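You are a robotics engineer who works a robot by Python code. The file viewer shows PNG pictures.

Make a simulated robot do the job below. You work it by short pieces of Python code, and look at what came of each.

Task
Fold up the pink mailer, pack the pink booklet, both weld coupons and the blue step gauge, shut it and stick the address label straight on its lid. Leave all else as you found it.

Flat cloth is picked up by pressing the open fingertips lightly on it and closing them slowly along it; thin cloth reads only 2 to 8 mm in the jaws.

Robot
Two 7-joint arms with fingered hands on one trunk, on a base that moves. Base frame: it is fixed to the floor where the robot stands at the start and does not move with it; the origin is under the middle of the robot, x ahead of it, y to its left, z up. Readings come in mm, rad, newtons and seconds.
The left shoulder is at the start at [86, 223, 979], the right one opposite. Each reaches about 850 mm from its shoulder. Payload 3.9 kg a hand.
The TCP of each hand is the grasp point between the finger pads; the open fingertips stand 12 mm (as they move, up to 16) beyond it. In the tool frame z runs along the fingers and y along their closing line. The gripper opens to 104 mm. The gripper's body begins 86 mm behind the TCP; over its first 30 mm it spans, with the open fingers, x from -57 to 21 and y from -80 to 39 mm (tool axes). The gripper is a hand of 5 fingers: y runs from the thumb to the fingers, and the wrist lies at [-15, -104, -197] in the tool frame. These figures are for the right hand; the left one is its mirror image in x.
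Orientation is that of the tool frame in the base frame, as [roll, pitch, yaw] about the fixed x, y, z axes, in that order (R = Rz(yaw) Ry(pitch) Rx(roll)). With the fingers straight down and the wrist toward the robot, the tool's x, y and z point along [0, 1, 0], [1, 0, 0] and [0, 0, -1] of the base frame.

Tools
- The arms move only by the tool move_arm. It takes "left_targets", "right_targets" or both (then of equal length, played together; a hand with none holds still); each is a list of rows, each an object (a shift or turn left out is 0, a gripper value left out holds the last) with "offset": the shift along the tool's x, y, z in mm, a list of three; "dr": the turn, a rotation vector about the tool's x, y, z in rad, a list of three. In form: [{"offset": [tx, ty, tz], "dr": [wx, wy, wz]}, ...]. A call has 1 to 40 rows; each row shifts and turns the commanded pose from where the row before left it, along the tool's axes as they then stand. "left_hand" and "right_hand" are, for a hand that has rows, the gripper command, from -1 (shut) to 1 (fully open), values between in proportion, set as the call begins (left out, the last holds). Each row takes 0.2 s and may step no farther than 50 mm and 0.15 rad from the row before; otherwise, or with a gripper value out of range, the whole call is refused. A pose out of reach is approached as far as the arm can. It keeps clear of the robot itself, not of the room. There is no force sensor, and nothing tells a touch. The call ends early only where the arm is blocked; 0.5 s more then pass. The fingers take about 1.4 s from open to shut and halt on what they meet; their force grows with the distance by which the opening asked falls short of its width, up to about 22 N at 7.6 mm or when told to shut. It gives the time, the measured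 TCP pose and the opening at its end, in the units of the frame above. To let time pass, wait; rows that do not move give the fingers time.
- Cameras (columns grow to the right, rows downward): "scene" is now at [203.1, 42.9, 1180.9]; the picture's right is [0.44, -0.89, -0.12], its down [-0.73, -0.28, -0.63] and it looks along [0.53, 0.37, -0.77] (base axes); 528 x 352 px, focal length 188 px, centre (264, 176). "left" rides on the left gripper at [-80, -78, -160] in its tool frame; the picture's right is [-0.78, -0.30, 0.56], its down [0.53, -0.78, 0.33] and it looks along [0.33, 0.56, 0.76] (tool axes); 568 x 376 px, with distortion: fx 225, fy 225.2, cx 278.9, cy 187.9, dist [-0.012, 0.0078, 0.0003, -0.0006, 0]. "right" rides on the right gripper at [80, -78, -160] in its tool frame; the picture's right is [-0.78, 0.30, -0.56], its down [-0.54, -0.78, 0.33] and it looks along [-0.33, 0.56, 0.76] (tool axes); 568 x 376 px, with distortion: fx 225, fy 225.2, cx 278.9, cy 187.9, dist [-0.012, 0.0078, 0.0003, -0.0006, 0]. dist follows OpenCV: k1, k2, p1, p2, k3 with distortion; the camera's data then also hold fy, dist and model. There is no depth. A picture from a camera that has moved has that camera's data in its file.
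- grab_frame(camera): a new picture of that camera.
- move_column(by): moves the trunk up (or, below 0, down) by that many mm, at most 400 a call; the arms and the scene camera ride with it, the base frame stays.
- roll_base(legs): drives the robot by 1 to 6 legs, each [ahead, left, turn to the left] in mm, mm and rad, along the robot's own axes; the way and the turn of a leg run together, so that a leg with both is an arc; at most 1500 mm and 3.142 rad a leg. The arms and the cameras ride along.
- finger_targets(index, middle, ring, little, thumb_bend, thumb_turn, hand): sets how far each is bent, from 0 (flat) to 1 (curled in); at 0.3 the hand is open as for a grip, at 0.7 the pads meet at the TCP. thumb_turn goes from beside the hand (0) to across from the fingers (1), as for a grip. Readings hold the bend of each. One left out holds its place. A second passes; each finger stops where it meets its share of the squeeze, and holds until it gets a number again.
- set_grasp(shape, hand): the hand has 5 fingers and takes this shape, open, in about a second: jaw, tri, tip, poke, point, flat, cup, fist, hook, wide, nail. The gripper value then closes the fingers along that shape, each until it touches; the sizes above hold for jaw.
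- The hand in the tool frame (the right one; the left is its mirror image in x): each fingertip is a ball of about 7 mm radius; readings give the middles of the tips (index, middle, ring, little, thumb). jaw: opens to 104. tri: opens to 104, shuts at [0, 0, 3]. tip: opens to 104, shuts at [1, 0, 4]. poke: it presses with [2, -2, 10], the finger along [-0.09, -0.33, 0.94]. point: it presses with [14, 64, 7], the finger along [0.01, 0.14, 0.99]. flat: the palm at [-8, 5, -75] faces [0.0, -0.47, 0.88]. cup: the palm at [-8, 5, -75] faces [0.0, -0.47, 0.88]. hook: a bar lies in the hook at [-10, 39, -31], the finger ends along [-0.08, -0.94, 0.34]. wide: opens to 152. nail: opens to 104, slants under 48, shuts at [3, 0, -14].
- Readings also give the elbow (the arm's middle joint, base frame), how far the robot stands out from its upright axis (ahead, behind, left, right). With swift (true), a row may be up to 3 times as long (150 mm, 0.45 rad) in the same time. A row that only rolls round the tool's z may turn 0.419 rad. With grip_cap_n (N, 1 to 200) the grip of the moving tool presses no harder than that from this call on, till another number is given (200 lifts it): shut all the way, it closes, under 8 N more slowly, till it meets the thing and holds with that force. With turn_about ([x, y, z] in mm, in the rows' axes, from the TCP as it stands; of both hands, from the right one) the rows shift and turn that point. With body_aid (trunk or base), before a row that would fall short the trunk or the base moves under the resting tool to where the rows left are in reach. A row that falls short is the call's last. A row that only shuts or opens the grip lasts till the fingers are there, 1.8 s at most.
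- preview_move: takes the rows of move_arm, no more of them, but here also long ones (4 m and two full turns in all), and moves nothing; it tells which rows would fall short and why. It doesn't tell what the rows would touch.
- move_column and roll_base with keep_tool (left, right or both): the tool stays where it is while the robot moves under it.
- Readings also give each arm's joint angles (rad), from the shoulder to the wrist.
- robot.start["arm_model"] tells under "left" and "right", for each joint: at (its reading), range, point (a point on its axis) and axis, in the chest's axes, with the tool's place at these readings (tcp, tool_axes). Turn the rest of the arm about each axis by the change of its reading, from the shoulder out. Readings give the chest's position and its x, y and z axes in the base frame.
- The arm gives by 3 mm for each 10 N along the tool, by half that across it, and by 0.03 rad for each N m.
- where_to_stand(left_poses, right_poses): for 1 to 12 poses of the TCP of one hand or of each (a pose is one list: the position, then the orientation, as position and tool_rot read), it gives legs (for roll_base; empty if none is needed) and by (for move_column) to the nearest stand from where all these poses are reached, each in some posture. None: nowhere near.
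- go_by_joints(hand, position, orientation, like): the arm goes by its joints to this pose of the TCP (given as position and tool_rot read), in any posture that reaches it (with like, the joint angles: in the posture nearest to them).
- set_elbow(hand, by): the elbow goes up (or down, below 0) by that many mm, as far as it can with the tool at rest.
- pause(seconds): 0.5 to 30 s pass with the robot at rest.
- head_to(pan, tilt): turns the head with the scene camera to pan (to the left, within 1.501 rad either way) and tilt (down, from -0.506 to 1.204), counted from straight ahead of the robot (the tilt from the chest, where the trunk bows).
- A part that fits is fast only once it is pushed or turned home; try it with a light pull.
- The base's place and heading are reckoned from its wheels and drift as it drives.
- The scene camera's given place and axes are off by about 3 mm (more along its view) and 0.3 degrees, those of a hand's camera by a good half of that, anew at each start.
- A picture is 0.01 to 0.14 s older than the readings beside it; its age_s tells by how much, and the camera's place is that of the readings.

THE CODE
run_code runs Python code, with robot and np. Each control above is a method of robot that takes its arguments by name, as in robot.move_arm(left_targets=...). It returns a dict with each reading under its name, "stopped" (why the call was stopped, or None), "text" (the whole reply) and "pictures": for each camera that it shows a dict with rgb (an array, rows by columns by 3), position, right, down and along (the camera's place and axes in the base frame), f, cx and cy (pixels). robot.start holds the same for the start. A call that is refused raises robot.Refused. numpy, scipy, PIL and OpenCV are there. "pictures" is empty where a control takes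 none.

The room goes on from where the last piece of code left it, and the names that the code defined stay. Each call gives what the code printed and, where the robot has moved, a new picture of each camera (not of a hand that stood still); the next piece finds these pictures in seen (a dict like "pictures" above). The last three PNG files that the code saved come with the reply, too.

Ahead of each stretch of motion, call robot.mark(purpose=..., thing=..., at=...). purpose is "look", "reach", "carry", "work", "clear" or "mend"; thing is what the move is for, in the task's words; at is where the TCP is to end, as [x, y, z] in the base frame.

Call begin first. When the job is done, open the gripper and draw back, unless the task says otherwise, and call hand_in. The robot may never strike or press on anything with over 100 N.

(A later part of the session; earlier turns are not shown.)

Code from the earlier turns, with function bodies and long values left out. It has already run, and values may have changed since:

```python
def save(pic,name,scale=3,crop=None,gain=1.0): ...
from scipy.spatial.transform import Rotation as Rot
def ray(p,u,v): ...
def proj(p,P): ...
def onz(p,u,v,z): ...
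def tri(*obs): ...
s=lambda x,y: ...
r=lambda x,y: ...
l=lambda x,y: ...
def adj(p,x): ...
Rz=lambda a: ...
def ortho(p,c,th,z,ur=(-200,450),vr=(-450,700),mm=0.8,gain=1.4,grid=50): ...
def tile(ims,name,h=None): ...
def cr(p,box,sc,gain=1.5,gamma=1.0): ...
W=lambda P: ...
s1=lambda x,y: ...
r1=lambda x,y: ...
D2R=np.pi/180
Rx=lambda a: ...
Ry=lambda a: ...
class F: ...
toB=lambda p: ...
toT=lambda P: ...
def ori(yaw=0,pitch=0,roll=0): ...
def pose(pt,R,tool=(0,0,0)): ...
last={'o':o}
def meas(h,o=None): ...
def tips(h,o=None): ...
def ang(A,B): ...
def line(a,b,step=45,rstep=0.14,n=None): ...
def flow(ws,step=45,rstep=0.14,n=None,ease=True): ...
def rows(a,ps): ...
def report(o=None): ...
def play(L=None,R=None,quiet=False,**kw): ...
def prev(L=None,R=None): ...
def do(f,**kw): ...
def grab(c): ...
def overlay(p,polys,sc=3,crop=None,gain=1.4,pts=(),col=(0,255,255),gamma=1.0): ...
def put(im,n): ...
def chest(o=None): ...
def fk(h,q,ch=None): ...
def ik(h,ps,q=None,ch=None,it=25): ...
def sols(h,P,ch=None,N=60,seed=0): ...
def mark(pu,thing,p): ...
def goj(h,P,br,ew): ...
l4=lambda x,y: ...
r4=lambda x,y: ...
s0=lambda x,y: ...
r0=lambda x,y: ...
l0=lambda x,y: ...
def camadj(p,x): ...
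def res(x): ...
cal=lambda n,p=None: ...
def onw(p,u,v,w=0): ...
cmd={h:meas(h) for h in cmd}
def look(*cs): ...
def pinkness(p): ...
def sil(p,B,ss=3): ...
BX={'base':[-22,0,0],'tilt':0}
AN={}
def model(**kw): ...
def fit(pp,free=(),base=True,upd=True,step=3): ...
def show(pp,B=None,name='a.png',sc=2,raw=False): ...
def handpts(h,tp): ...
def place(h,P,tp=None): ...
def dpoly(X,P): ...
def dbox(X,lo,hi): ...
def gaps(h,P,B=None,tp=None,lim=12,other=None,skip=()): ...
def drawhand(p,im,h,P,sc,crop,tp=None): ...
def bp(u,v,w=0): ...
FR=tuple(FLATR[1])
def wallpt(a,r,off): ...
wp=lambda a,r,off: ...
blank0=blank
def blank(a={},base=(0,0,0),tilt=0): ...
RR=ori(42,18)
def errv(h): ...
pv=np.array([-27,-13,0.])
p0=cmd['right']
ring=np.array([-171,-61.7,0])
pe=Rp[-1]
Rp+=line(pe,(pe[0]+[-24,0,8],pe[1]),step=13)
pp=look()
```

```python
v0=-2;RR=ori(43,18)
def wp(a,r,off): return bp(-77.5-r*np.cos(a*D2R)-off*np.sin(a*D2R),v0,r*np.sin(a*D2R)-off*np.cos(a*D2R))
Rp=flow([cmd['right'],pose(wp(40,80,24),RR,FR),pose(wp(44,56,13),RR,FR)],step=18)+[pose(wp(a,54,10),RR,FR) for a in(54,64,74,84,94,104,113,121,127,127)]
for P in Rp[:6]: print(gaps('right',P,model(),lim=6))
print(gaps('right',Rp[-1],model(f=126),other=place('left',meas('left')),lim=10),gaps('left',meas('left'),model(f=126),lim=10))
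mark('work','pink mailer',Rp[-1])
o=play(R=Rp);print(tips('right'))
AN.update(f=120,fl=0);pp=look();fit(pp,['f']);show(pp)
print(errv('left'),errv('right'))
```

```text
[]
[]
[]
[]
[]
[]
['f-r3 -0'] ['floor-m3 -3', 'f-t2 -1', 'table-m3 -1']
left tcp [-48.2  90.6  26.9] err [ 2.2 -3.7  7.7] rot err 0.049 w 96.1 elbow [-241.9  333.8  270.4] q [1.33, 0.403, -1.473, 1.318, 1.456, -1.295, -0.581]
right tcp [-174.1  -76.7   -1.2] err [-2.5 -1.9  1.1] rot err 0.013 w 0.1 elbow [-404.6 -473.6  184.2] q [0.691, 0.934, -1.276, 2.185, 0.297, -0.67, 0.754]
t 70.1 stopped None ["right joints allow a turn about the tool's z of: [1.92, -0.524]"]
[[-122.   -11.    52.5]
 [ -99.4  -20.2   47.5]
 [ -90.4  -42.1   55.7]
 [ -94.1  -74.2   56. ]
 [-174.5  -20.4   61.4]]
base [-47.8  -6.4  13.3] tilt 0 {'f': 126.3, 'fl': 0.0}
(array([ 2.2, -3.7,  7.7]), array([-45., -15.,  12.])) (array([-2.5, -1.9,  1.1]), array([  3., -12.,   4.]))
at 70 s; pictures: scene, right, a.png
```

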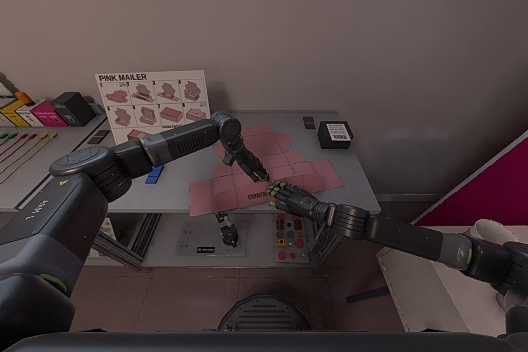

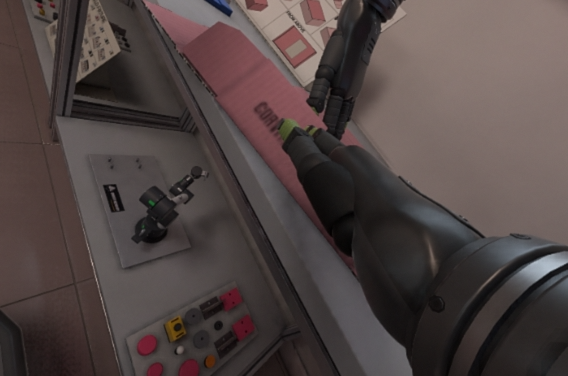

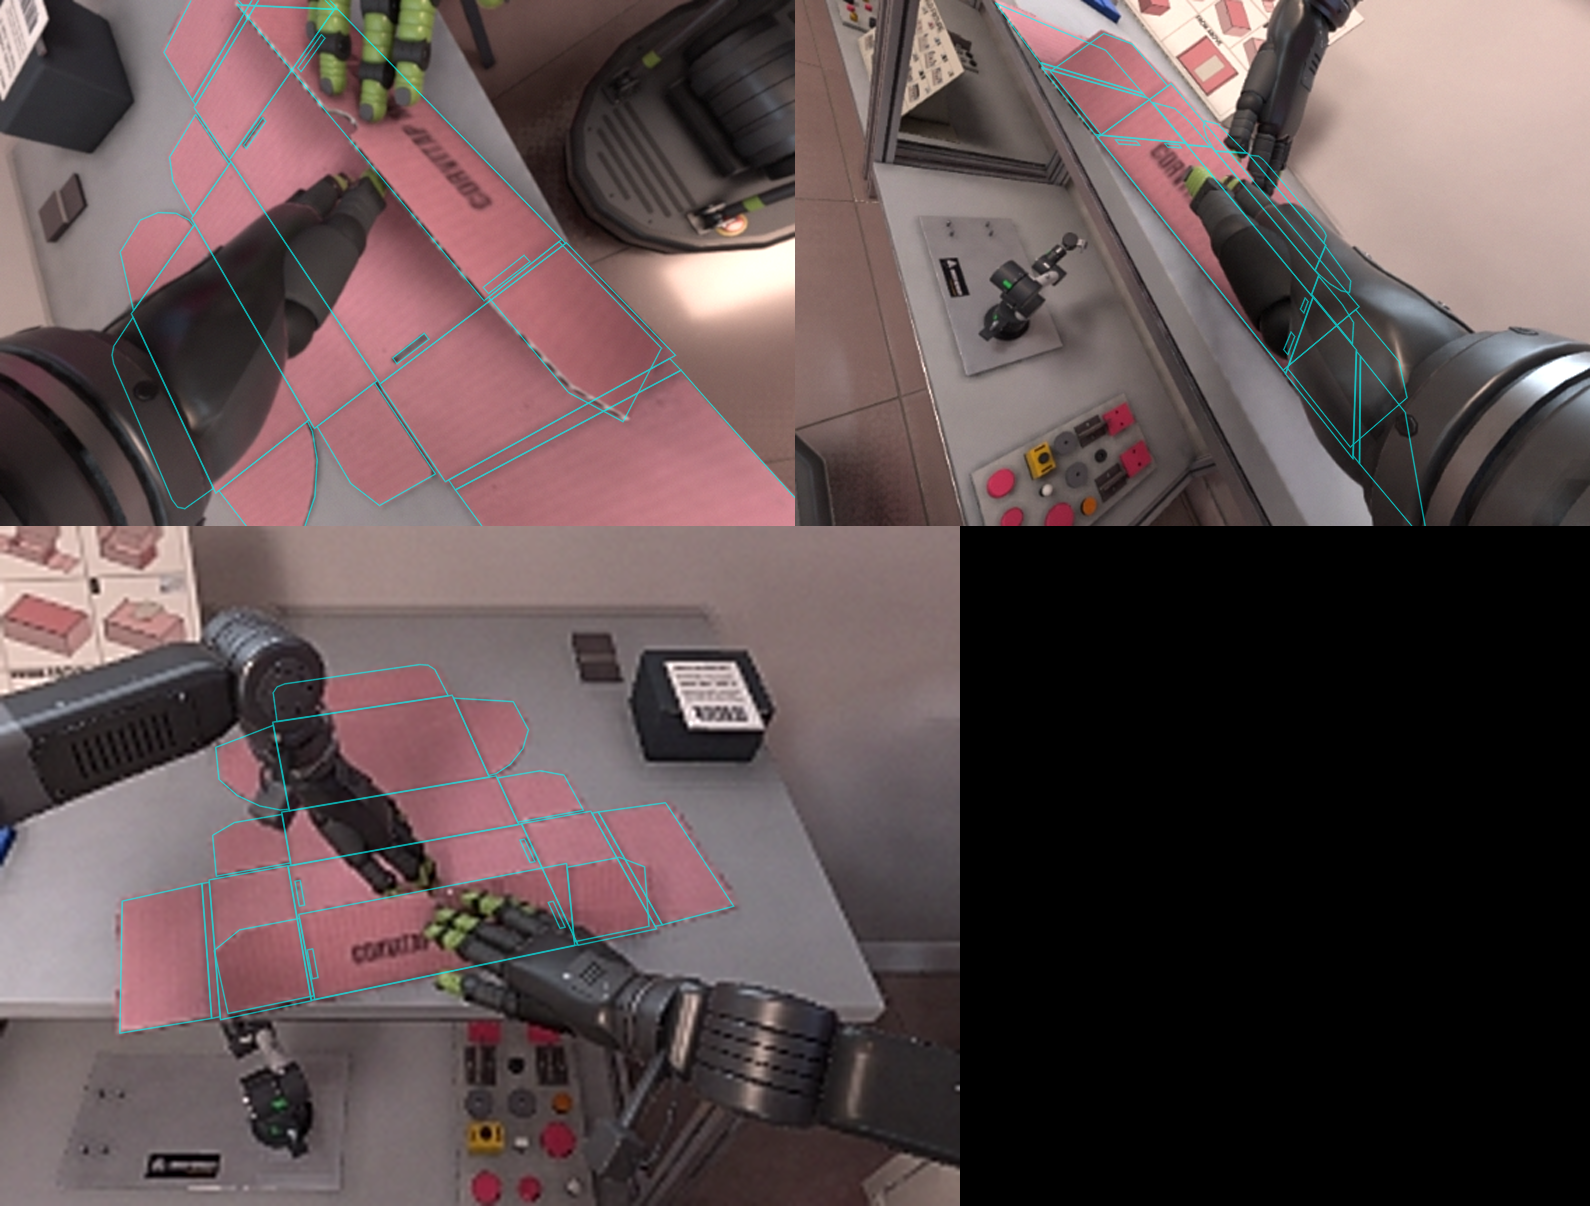

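```python
Rp=[pose(wp(a,54,10),RR,FR) for a in(117,104,90,76,66)]
mark('clear','pink mailer',Rp[-1])
o=play(R=Rp)
AN.update(f=85,fl=0);pp=look();fit(pp,['f']);show(pp)
print(errv('left'),errv('right'))
```

```text
left tcp [-48.   90.2  27.1] err [ 2.5 -4.1  7.9] rot err 0.054 w 96.1 elbow [-239.9  337.   273.9] q [1.33, 0.403, -1.471, 1.319, 1.457, -1.293, -0.583]
right tcp [-229.8  -91.3   -8.5] err [ 0.4 -0.6 -2.3] rot err 0.004 w 0.1 elbow [-441.7 -490.9  190.1] q [0.546, 1.033, -1.272, 2.332, 0.115, -0.695, 0.855]
t 72.2 stopped None ["right joints allow a turn about the tool's z of: [1.92, -0.698]"]
base [-46.4  -7.9  13.4] tilt 0 {'f': 84.1, 'fl': 0.0}
(array([ 2.5, -4.1,  7.9]), array([-51., -16.,   7.])) (array([ 0.4, -0.6, -2.3]), array([-3., -2., -1.]))
at 72 s; pictures: scene, right, a.png
```

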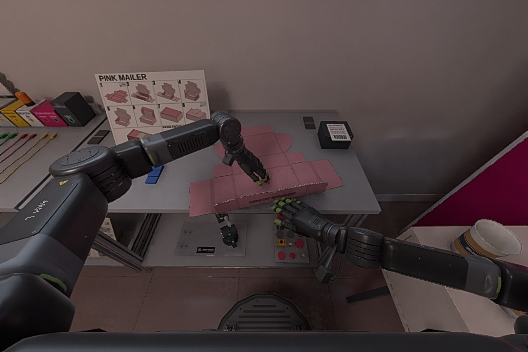

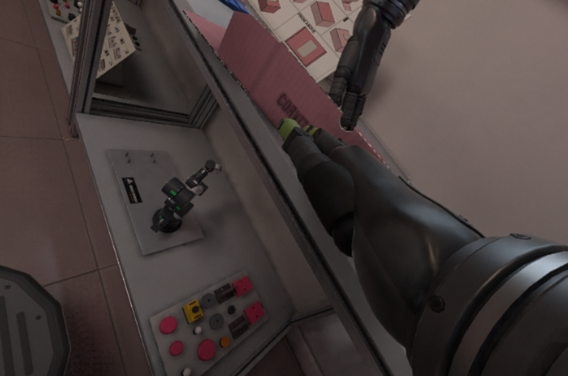

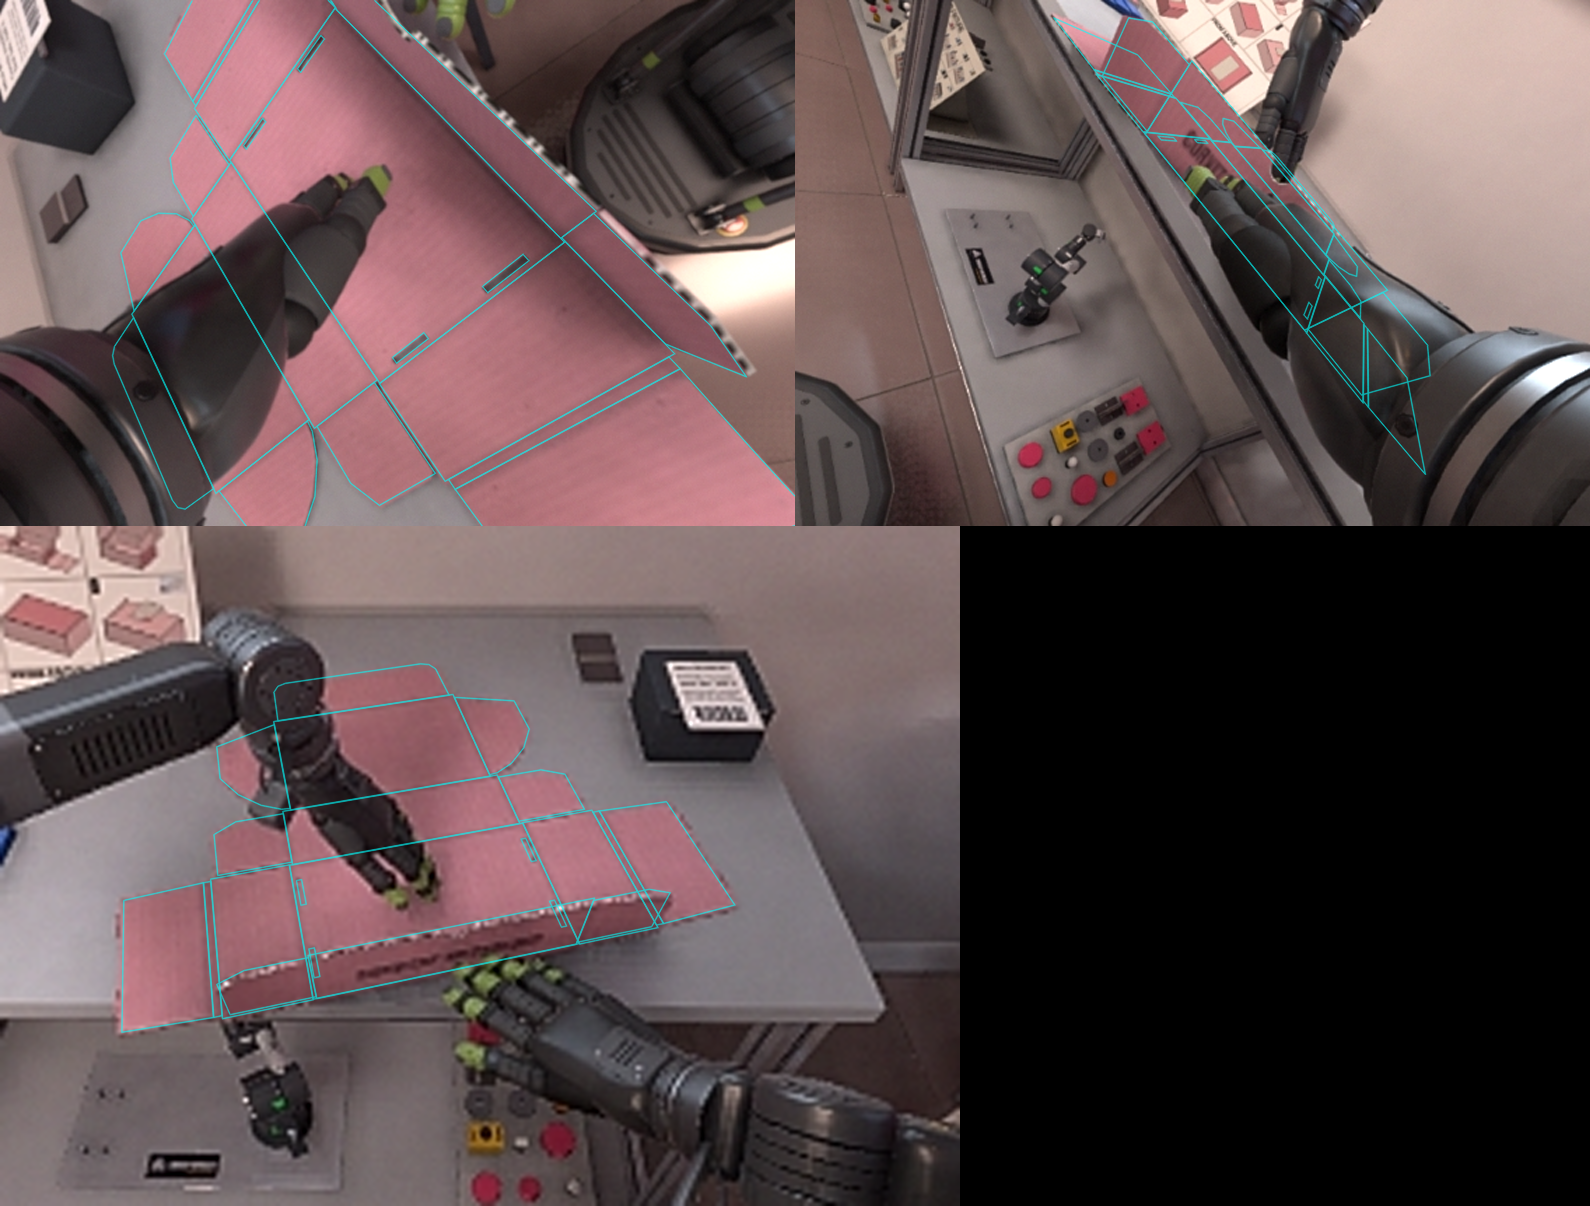

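```python
yw=BX['base'][2]
def fw(r,v,a=None,off=0):
    a=AN['f'] if a is None else a
    return bp(-77.5-r*np.cos(a*D2R)-off*np.sin(a*D2R),v,r*np.sin(a*D2R)-off*np.cos(a*D2R))
Lh=(fw(125,55)+[-40,0,0],ori(yw-2,0))
l0_=cmd['left']
Lp=flow([l0_,(l0_[0]+[0,0,45],l0_[1]),(np.array([-110,75,125.]),ori(-45,-15)),Lh],step=40)
Rh_=(np.array([95,-160,160.]),ori(-8,0))
Rp=flow([cmd['right'],pose((-185,-75,75),ori(43,10),FR),pose((-150,-150,125),ori(38,-3),FR),(np.array([-60,-210,150.]),ori(15,-3)),Rh_],step=42)
n=max(len(Lp),len(Rp));Lp+=[Lp[-1]]*(n-len(Lp));Rp+=[Rp[-1]]*(n-len(Rp))
def chk(Lp=None,Rp=None,B=None,lim=10,tl=None,tr=None,skip=()):
    n=max(len(Lp or []),len(Rp or []))
    for i in range(n):
        a=Lp[min(i,len(Lp)-1)] if Lp else meas('left');b=Rp[min(i,len(Rp)-1)] if Rp else meas('right');Bi=B[min(i,len(B)-1)] if isinstance(B,list) else (B or model())
        g=(['L:'+x for x in gaps('left',a,Bi,tl,lim,place('right',b,tr),skip)] if Lp else [])+(['R:'+x for x in gaps('right',b,Bi,tr,lim,place('left',a,tl),skip)] if Rp else [])
        if g: print(i,g)
chk(Lp,Rp);prev(Lp,Rp)
```

```text
0 ['L:floor-m3 7', 'L:table-m3 9']
right hand would fall short: row 3, 4 (row 3: joint 4 at its end (1 is at the shoulder); short by 24.0 mm and 0.052 rad; another posture of the arm reaches the last pose; with body_aid the robot looks for a place from which the rows are in reach)
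left fingertips at the last pose, as now bent (base frame): [[403.0, 140.0, 1032.0], [399.0, 165.0, 1027.0], [381.0, 180.0, 1031.0], [350.0, 186.0, 1044.0], [385.0, 96.0, 1054.0]]
right fingertips at the last pose, as now bent (base frame): [[736.0, 61.0, 1067.0], [751.0, 42.0, 1062.0], [748.0, 18.0, 1067.0], [729.0, -8.0, 1076.0], [690.0, 81.0, 1090.0]]
at 72 s; pictures: scene
```

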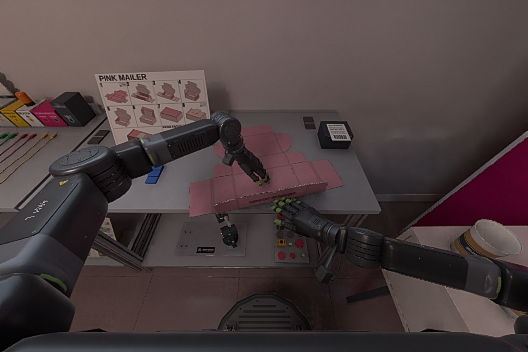

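```python
Rp=flow([cmd['right'],pose((-152,-50,75),ori(48,8),FR),pose((-122,-68,116),ori(48,-2),FR),(np.array([-70,-185,140.]),ori(22,-4)),Rh_],step=42)
n=max(len(Lp),len(Rp));Lp+=[Lp[-1]]*(n-len(Lp));Rp+=[Rp[-1]]*(n-len(Rp))
chk(Lp,Rp);o=prev(Lp,Rp)
if 'short' not in o['text']:
    mark('reach','pink mailer',Lh)
    o=play(Lp,Rp)
    o=do('set_grasp',shape='jaw',hand='left')
    o=do('set_grasp',shape='hook',hand='right')
    o=do('finger_targets',thumb_bend=0.0,thumb_turn=1.0,hand='right')
    before={h:meas(h) for h in cmd};b0=o['robot x, y, heading']
    o=do('roll_base',legs=[[40,0,0]]);print(b0,o['robot x, y, heading'])
    report();print(o['right_fingertips'])
```

```text
0 ['L:floor-m3 7', 'L:table-m3 9']
every row is in reach
left fingertips at the last pose, as now bent (base frame): [[403.0, 140.0, 1032.0], [399.0, 165.0, 1027.0], [381.0, 180.0, 1031.0], [350.0, 186.0, 1044.0], [385.0, 96.0, 1054.0]]
right fingertips at the last pose, as now bent (base frame): [[736.0, 61.0, 1067.0], [751.0, 42.0, 1062.0], [748.0, 18.0, 1067.0], [729.0, -8.0, 1076.0], [691.0, 81.0, 1090.0]]
left tcp [-187.8   24.8  125.5] err [-0.7  0.1  1.2] rot err 0.003 w 96.1 elbow [-226.2  315.4  316.9] q [1.494, 0.332, -1.578, 2.201, 0.892, -1.88, 1.965]
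right tcp [  95.3 -159.7  159.1] err [ 0.3  0.3 -0.9] rot err 0.004 w 0.1 elbow [-241.9 -351.2  308. ] q [1.443, 0.471, -1.288, 1.267, 0.88, -1.328, 0.916]
t 76.7 stopped None ["left joints allow a turn about the tool's z of: [4.712, -1.047]", "right joints allow a turn about the tool's z of: [1.222, -1.396]"]
[-18.5, -53.0, 0.364] [18.1, -36.8, 0.363]
left tcp [-148.6   25.6  124.5] err [38.4  0.8  0.2] rot err 0.003 w 99.5 elbow [-187.4  314.3  315.8] q [1.494, 0.332, -1.578, 2.203, 0.892, -1.881, 1.967]
right tcp [ 134.2 -160.9  159. ] err [39.2 -0.9 -1. ] rot err 0.004 w 99.4 elbow [-205.9 -355.1  313. ] q [1.443, 0.475, -1.288, 1.271, 0.88, -1.33, 0.918]
t 81.3 stopped None []
[[7.5, 33.3, -17.0], [-10.1, 37.5, -9.6], [-28.2, 31.3, -16.1], [-47.2, 21.9, -30.5], [28.6, -78.7, -11.0]]
at 81 s; pictures: scene, right, left
```

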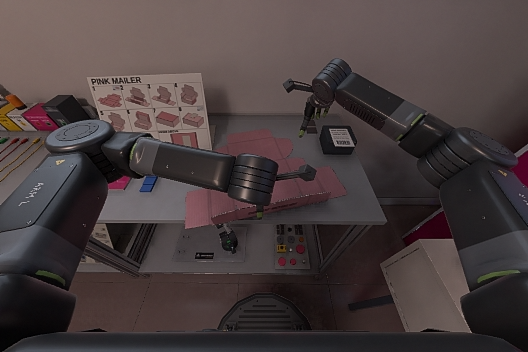

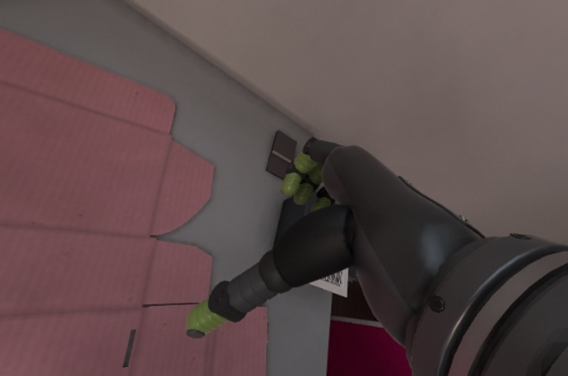

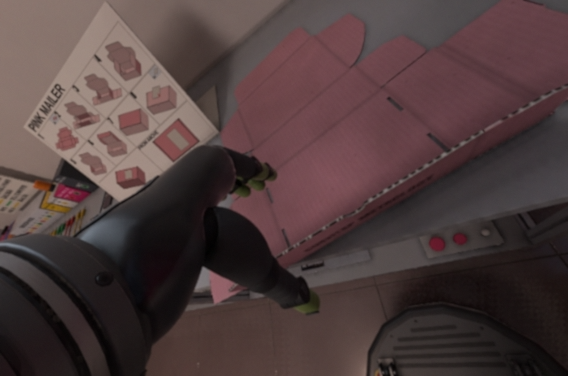

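```python
def carry(b0,b1):
    Rm=Rz(b1[2]-b0[2])
    for h in cmd:
        P=Rm@(toB(cmd[h][0])-[b0[0],b0[1],0])+[b1[0],b1[1],0];cmd[h]=(toT(P),F.R.T@Rm@F.R@cmd[h][1])
carry(b0,last['o']['robot x, y, heading']);report()
pp=look();fit(pp,['f']);show(pp)
def blank(a={},base=(0,0,0),tilt=0):
    fl=a.get('fl',0);B=blank0({**a,'b':a.get('b',0)+fl});Rb=Rz(base[2]*D2R)
    Rm=Ry(fl*D2R);pv=np.array([77.5,0,0]);Rt=Ry(-tilt*D2R);pt=np.array([-77.5,0,0])
    return {k:(((P-pv)@Rm.T+pv-pt)@Rt.T+pt)@Rb.T+[base[0],base[1],0] for k,P in B.items()}
def pinchpose(base,a,r=52,v=60,dp=0):
    p=Rz(base[2]*D2R)@np.array([-77.5-r*np.cos(a*D2R)-1,v,r*np.sin(a*D2R)])+[base[0],base[1],0]
    return (p,ori(base[2],90-a+dp))
b1=list(BX['base']);b2=[-70,25,-8]
G=pinchpose(b1,84);G2=pinchpose(b2,84)
seq=[G,G2]+[pinchpose(b2,a,r=49) for a in(75,65,53)]
prev(L=seq);print([np.round(q,2).tolist() for q,e,p in ik('left',[x for a,b in zip([cmd['left']]+seq,seq) for x in line(a,b)])][-1])
```

```text
left tcp [-148.6   25.6  124.5] err [-1.5 -0.8  0.2] rot err 0.003 w 99.5 elbow [-187.4  314.3  315.8] q [1.494, 0.332, -1.578, 2.203, 0.892, -1.881, 1.967]
right tcp [ 134.2 -160.9  159. ] err [-0.6 -2.3 -1. ] rot err 0.004 w 99.4 elbow [-205.9 -355.1  313. ] q [1.443, 0.475, -1.288, 1.271, 0.88, -1.33, 0.918]
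t 81.3 stopped None []
base [-49.4  -8.2  13.4] tilt 0 {'f': 88.6, 'fl': 0.0}
every row is in reach
left fingertips at the last pose, as now bent (base frame): [[355.0, 179.0, 956.0], [351.0, 196.0, 955.0], [345.0, 212.0, 958.0], [329.0, 223.0, 972.0], [260.0, 164.0, 885.0]]
[0.64, 0.8, -1.65, 2.41, -0.72, -1.5, 1.55]
at 81 s; pictures: scene, a.png
```

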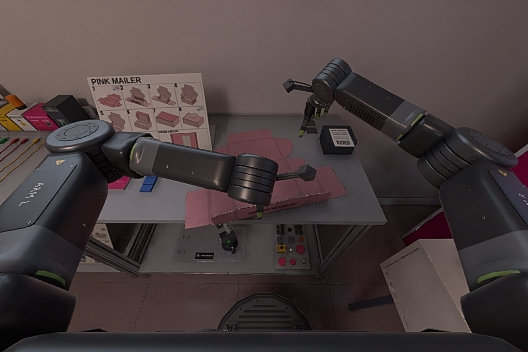

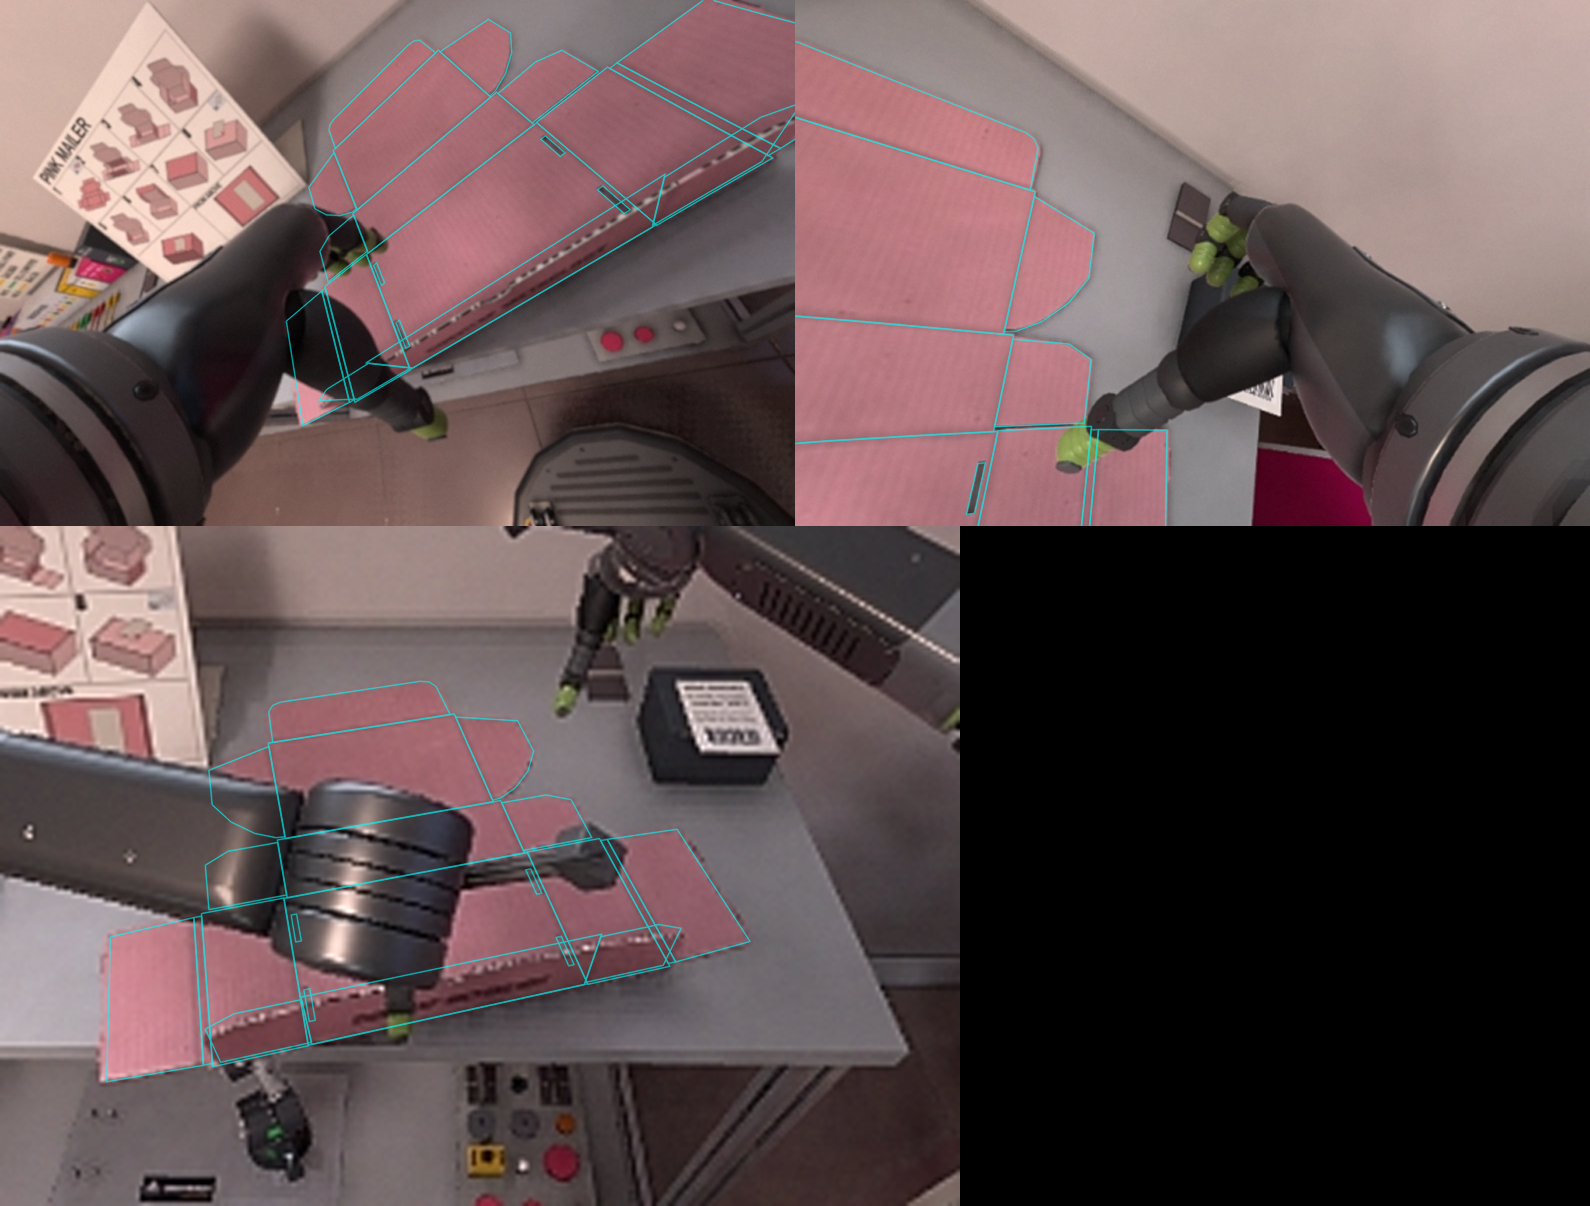

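```python
AN['f']=83;VP=50
b1=list(BX['base']);G=pinchpose(b1,83,50,VP)
Lp=flow([cmd['left'],pinchpose(b1,83,95,VP),G],step=20)
mark('reach','pink mailer',G)
o=play(L=Lp,left_hand=-0.45,quiet=True)
o=play(L=[G],left_hand=-1);print(o['left_fingertips'])
Lp=[pinchpose(np.array(b1)+(np.array(b2)-b1)*t,83,50,VP) for t in(0.08,0.22,0.4,0.6,0.78,0.92,1)]
mark('carry','pink mailer',Lp[-1])
o=play(L=Lp);print(o['right_fingertips'])
BX['base']=list(b2);pp=look();fit(pp);show(pp)
```

```text
left tcp [-145.2   19.1   48.8] err [-1.9 -1.7 -0.8] rot err 0.002 w 0.0 elbow [-179.7  280.3  319.2] q [1.531, 0.218, -1.93, 2.147, 0.71, -1.77, 2.236]
right tcp [ 133.  -160.9  158.4] err [-1.8 -2.3 -1.6] rot err 0.004 w 94.3 elbow [-207.2 -351.8  310.1] q [1.445, 0.473, -1.286, 1.269, 0.881, -1.33, 0.916]
t 84.5 stopped None ["left joints allow a turn about the tool's z of: [1.745, -0.873]"]
[[-3.7, 2.7, 3.7], [10.6, 3.8, 3.0], [28.1, 3.0, 1.1], [43.1, 3.4, -12.1], [0.4, -8.6, 2.7]]
left tcp [-148.8   85.4   50.4] err [-2.  -0.9  0.8] rot err 0.005 w 0.0 elbow [-214.   387.   358.3] q [1.677, 0.564, -2.126, 2.377, 0.471, -1.388, 1.96]
right tcp [ 133.  -160.1  158.6] err [-1.8 -1.4 -1.4] rot err 0.003 w 94.6 elbow [-205.1 -353.   305.1] q [1.45, 0.473, -1.285, 1.269, 0.883, -1.335, 0.915]
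t 86.8 stopped None ["left joints allow a turn about the tool's z of: [1.222, -1.222]"]
[[7.5, 33.3, -17.0], [-10.1, 37.5, -9.6], [-28.2, 31.3, -16.1], [-47.2, 21.9, -30.5], [3.1, -75.7, -6.4]]
base [-65.8  41.2   3. ] tilt 0 {'f': 83.0, 'fl': 0.0}
at 87 s; pictures: scene, right, left, a.png
```

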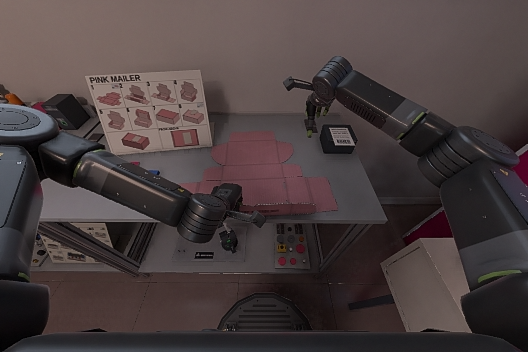

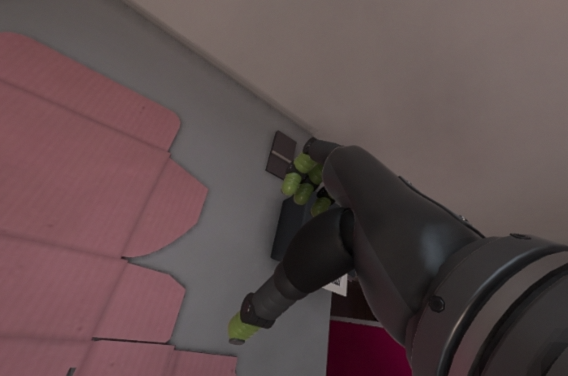

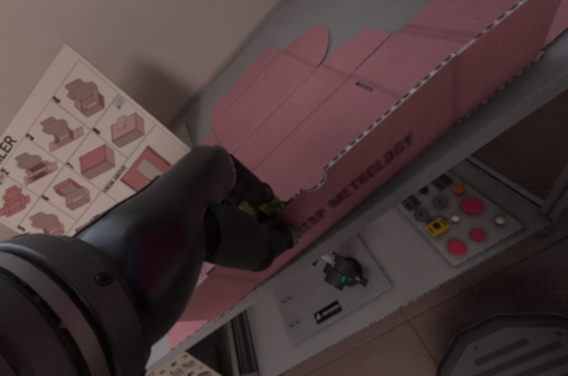

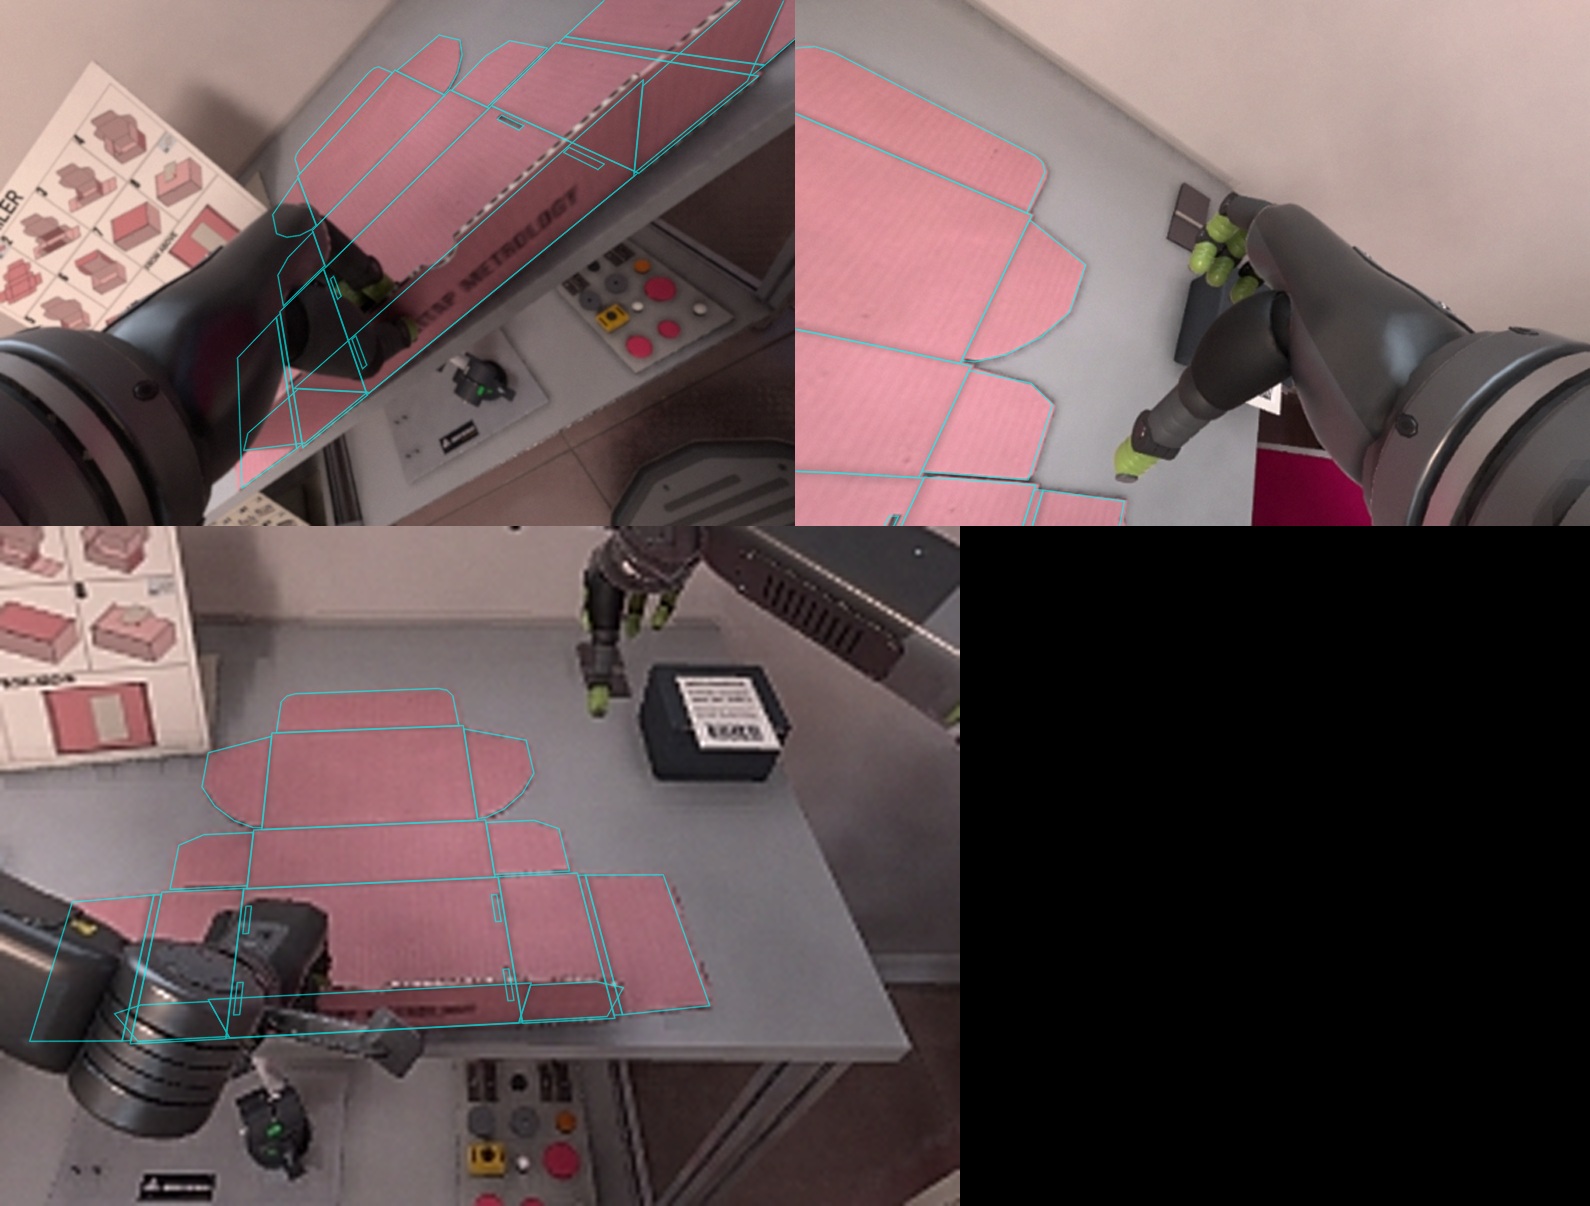

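```python
def rotabout(P,pt,ax,deg):
    Rm=Rot.from_rotvec(np.array(ax,float)/np.linalg.norm(ax)*deg*D2R).as_matrix();return (Rm@(P[0]-pt)+pt,Rm@P[1])
G2=cmd['left'];cpt=bp(-77.5,0,-1);cax=Rz(BX['base'][2]*D2R)@[0,-1,0]
G2c=(G2[0]+[0,0,-2.5],G2[1])
Lp=[rotabout(G2c,cpt,cax,d) for d in(3,9,15,21,26,30)]
prev(L=Lp)
mark('work','pink mailer',Lp[-1])
o=play(L=Lp)
BX['tilt']=18;AN.update(f=72,b=-5,lid=-2);pp=look();fit(pp,['tilt','b','lid']);show(pp)
```

```text
every row is in reach
left fingertips at the last pose, as now bent (base frame): [[317.0, 155.0, 921.0], [310.0, 171.0, 924.0], [301.0, 186.0, 927.0], [292.0, 198.0, 938.0], [305.0, 157.0, 916.0]]
left tcp [-172.5   81.9   41. ] err [-1.8 -3.1  0.9] rot err 0.005 w 0.0 elbow [-213.   342.8  246.1] q [1.299, 0.412, -2.309, 2.389, -0.353, -1.984, 1.981]
right tcp [ 132.7 -160.5  158.6] err [-2.2 -1.8 -1.4] rot err 0.003 w 94.9 elbow [-204.1 -349.9  309.4] q [1.442, 0.471, -1.288, 1.262, 0.88, -1.326, 0.915]
t 88.5 stopped None ["left joints allow a turn about the tool's z of: [2.094, -1.396]"]
base [-62.4  40.6   2.8] tilt 5.7 {'f': 72.0, 'fl': 0.0, 'b': -22.2, 'lid': 18.1}
at 88 s; pictures: scene, left, a.png
```

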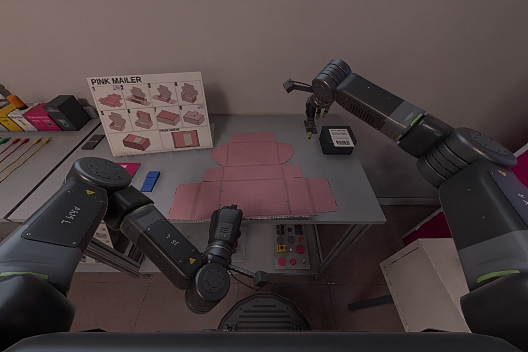

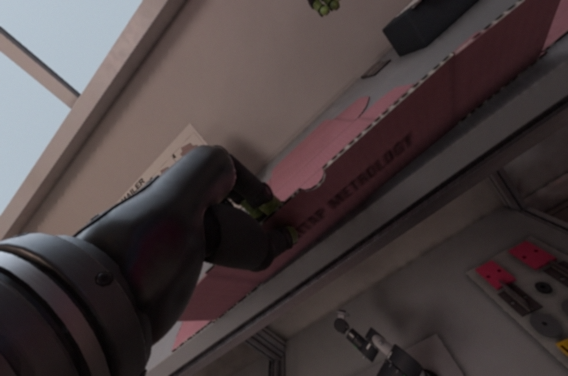

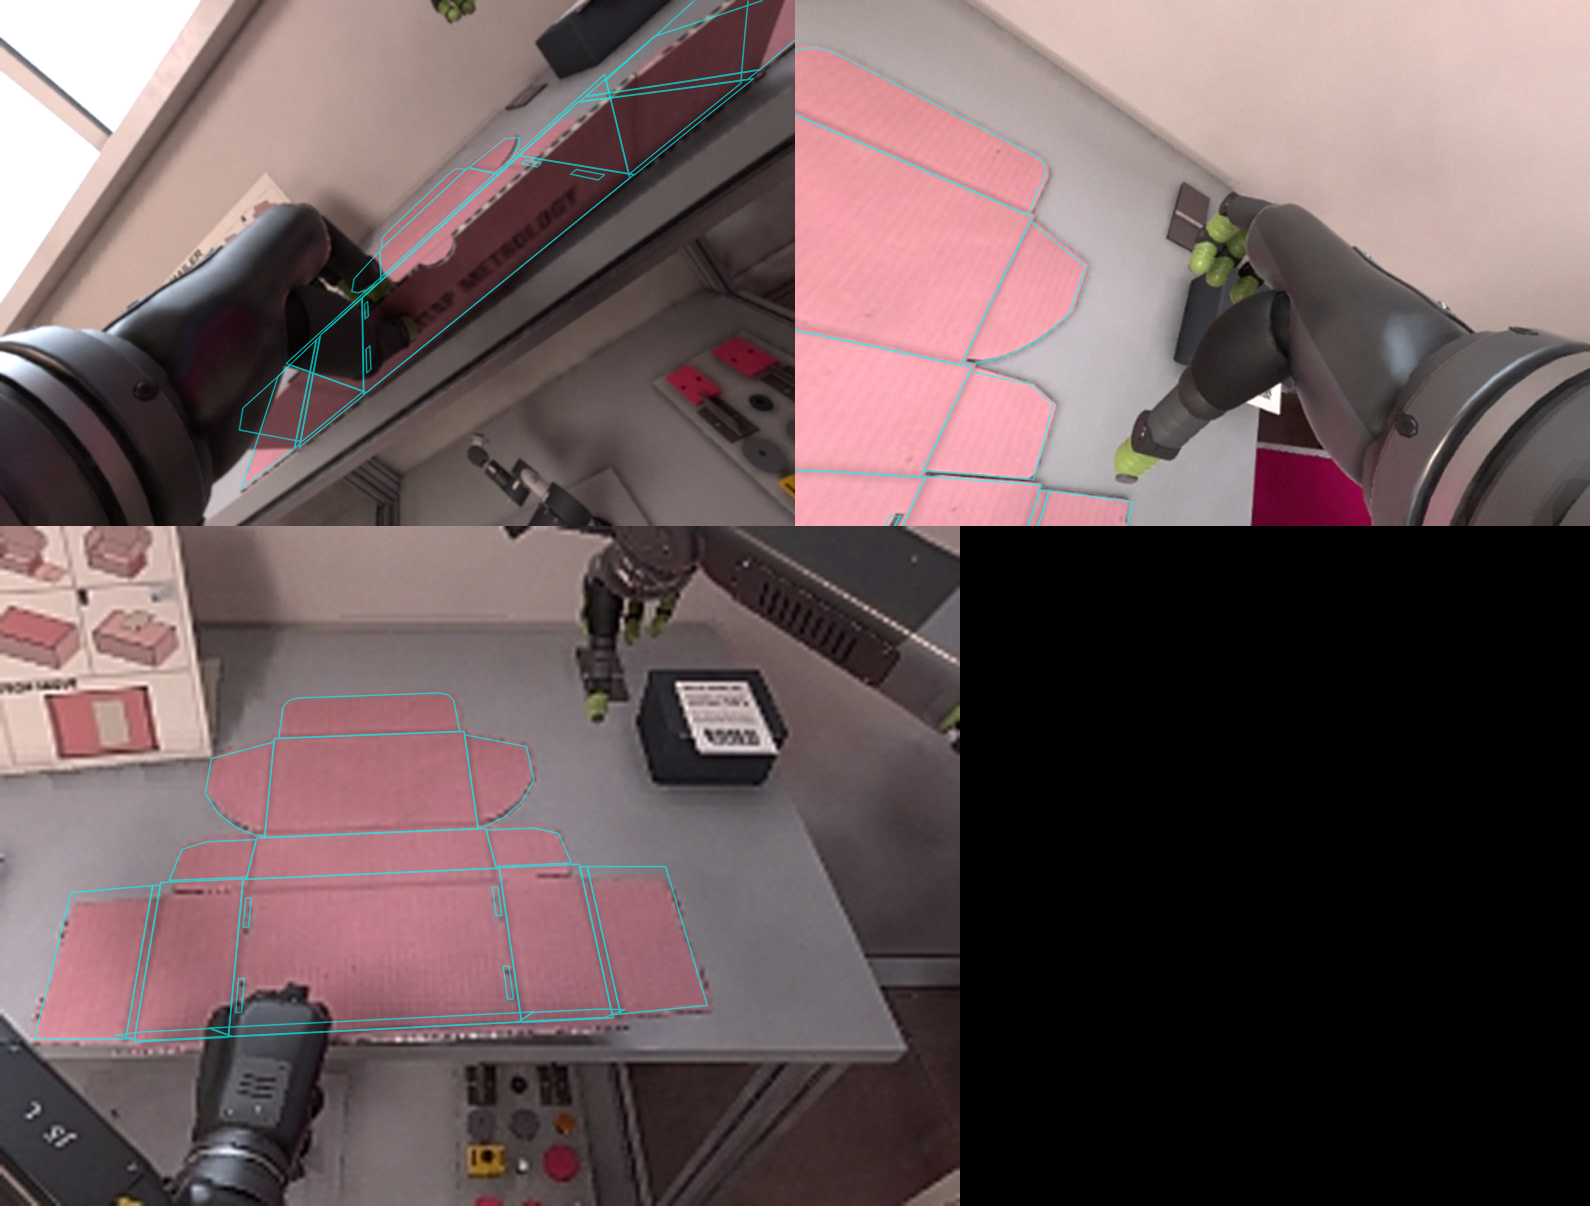

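```python
BX.update(base=[-65.8,41.2,3.0],tilt=0);AN.update(f=55,b=0,lid=0);fit(pp)
print('edge in blank frame',-152.5-BX['base'][0])
c0_=cmd['left']
P1=rotabout(c0_,cpt,cax,-8);P1=(P1[0]+[-44,-14,2],P1[1]);P2=rotabout(c0_,cpt,cax,-3);P2=(P2[0]+[-40,-14,-16],P2[1])
prev(L=line(c0_,P1,step=15)+line(P1,P2,step=6))
for dy in(0,-12,-20):
    Q1=(P1[0],Rz(dy*D2R)@P1[1]);Q2=(P2[0],Rz(dy*D2R)@P2[1])
    print(dy,[(np.round(q,2).tolist(),round(e,1)) for q,e,p in ik('left',line(c0_,Q1)+line(Q1,Q2))][-1])
```

```text
base [-65.5  39.6   2.9] tilt 0 {'f': 55.0, 'fl': 0.0, 'b': 0.0, 'lid': 0.0}
edge in blank frame -86.95514017387192
every row is in reach
left fingertips at the last pose, as now bent (base frame): [[287.0, 129.0, 906.0], [280.0, 144.0, 908.0], [271.0, 159.0, 911.0], [262.0, 172.0, 923.0], [274.0, 131.0, 902.0]]
0 ([0.84, 0.56, -1.95, 2.4, -0.64, -1.86, 1.57], np.float64(0.0))
-12 ([0.82, 0.75, -1.91, 2.44, -0.69, -1.52, 1.52], np.float64(0.0))
-20 ([0.79, 0.87, -1.85, 2.45, -0.69, -1.26, 1.49], np.float64(0.0))
at 88 s; pictures: scene
```

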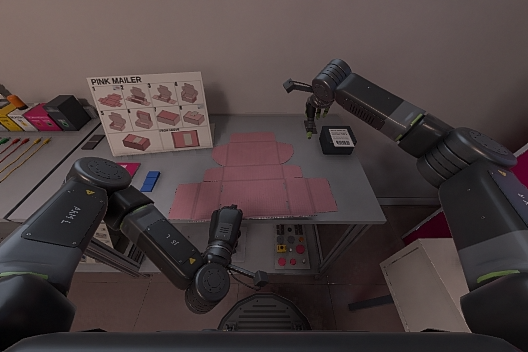

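```python
mark('work','pink mailer',P2)
o=play(L=line(c0_,P1,step=13)+line(P1,P2,step=5))
def blank(a={},base=(0,0,0),tilt=0):
    fl=a.get('fl',0);B=blank0({**a,'b':a.get('b',0)+fl});Rb=Rz(base[2]*D2R)
    Rm=Ry(fl*D2R);pv=np.array([77.5,0,0]);Rt=Ry(-tilt*D2R);pt=np.array([min(-153,base[0]-77.5) if base[0]>-76 else -153,0,-2.])
    if base[0]>-76: pt=np.array([base[0]-77.5,0,-2.])
    return {k:((((P-pv)@Rm.T+pv))@Rb.T+[base[0],base[1],0]-pt)@Rt.T+pt for k,P in B.items()}
BX.update(base=[-114,28,-1],tilt=25);AN.update(f=84,b=-10,lid=-4);pp=look();fit(pp,['tilt','b','lid'],step=5);show(pp)
```

```text
left tcp [-212.9   71.1   27.6] err [-4.4 -0.1  2.3] rot err 0.005 w 0.0 elbow [-251.5  359.   174.8] q [1.021, 0.459, -2.14, 2.405, -0.531, -1.997, 1.742]
right tcp [ 133.  -159.2  157.6] err [-1.8 -0.6 -2.4] rot err 0.003 w 94.7 elbow [-204.1 -349.9  309.4] q [1.442, 0.471, -1.288, 1.262, 0.88, -1.326, 0.915]
t 90.5 stopped None ["left joints allow a turn about the tool's z of: [2.269, -1.222]"]
base [-103.3   30.7    5.4] tilt 25.8 {'f': 84.0, 'fl': 0.0, 'b': -3.1, 'lid': -1.7}
at 90 s; pictures: scene, left, a.png
```

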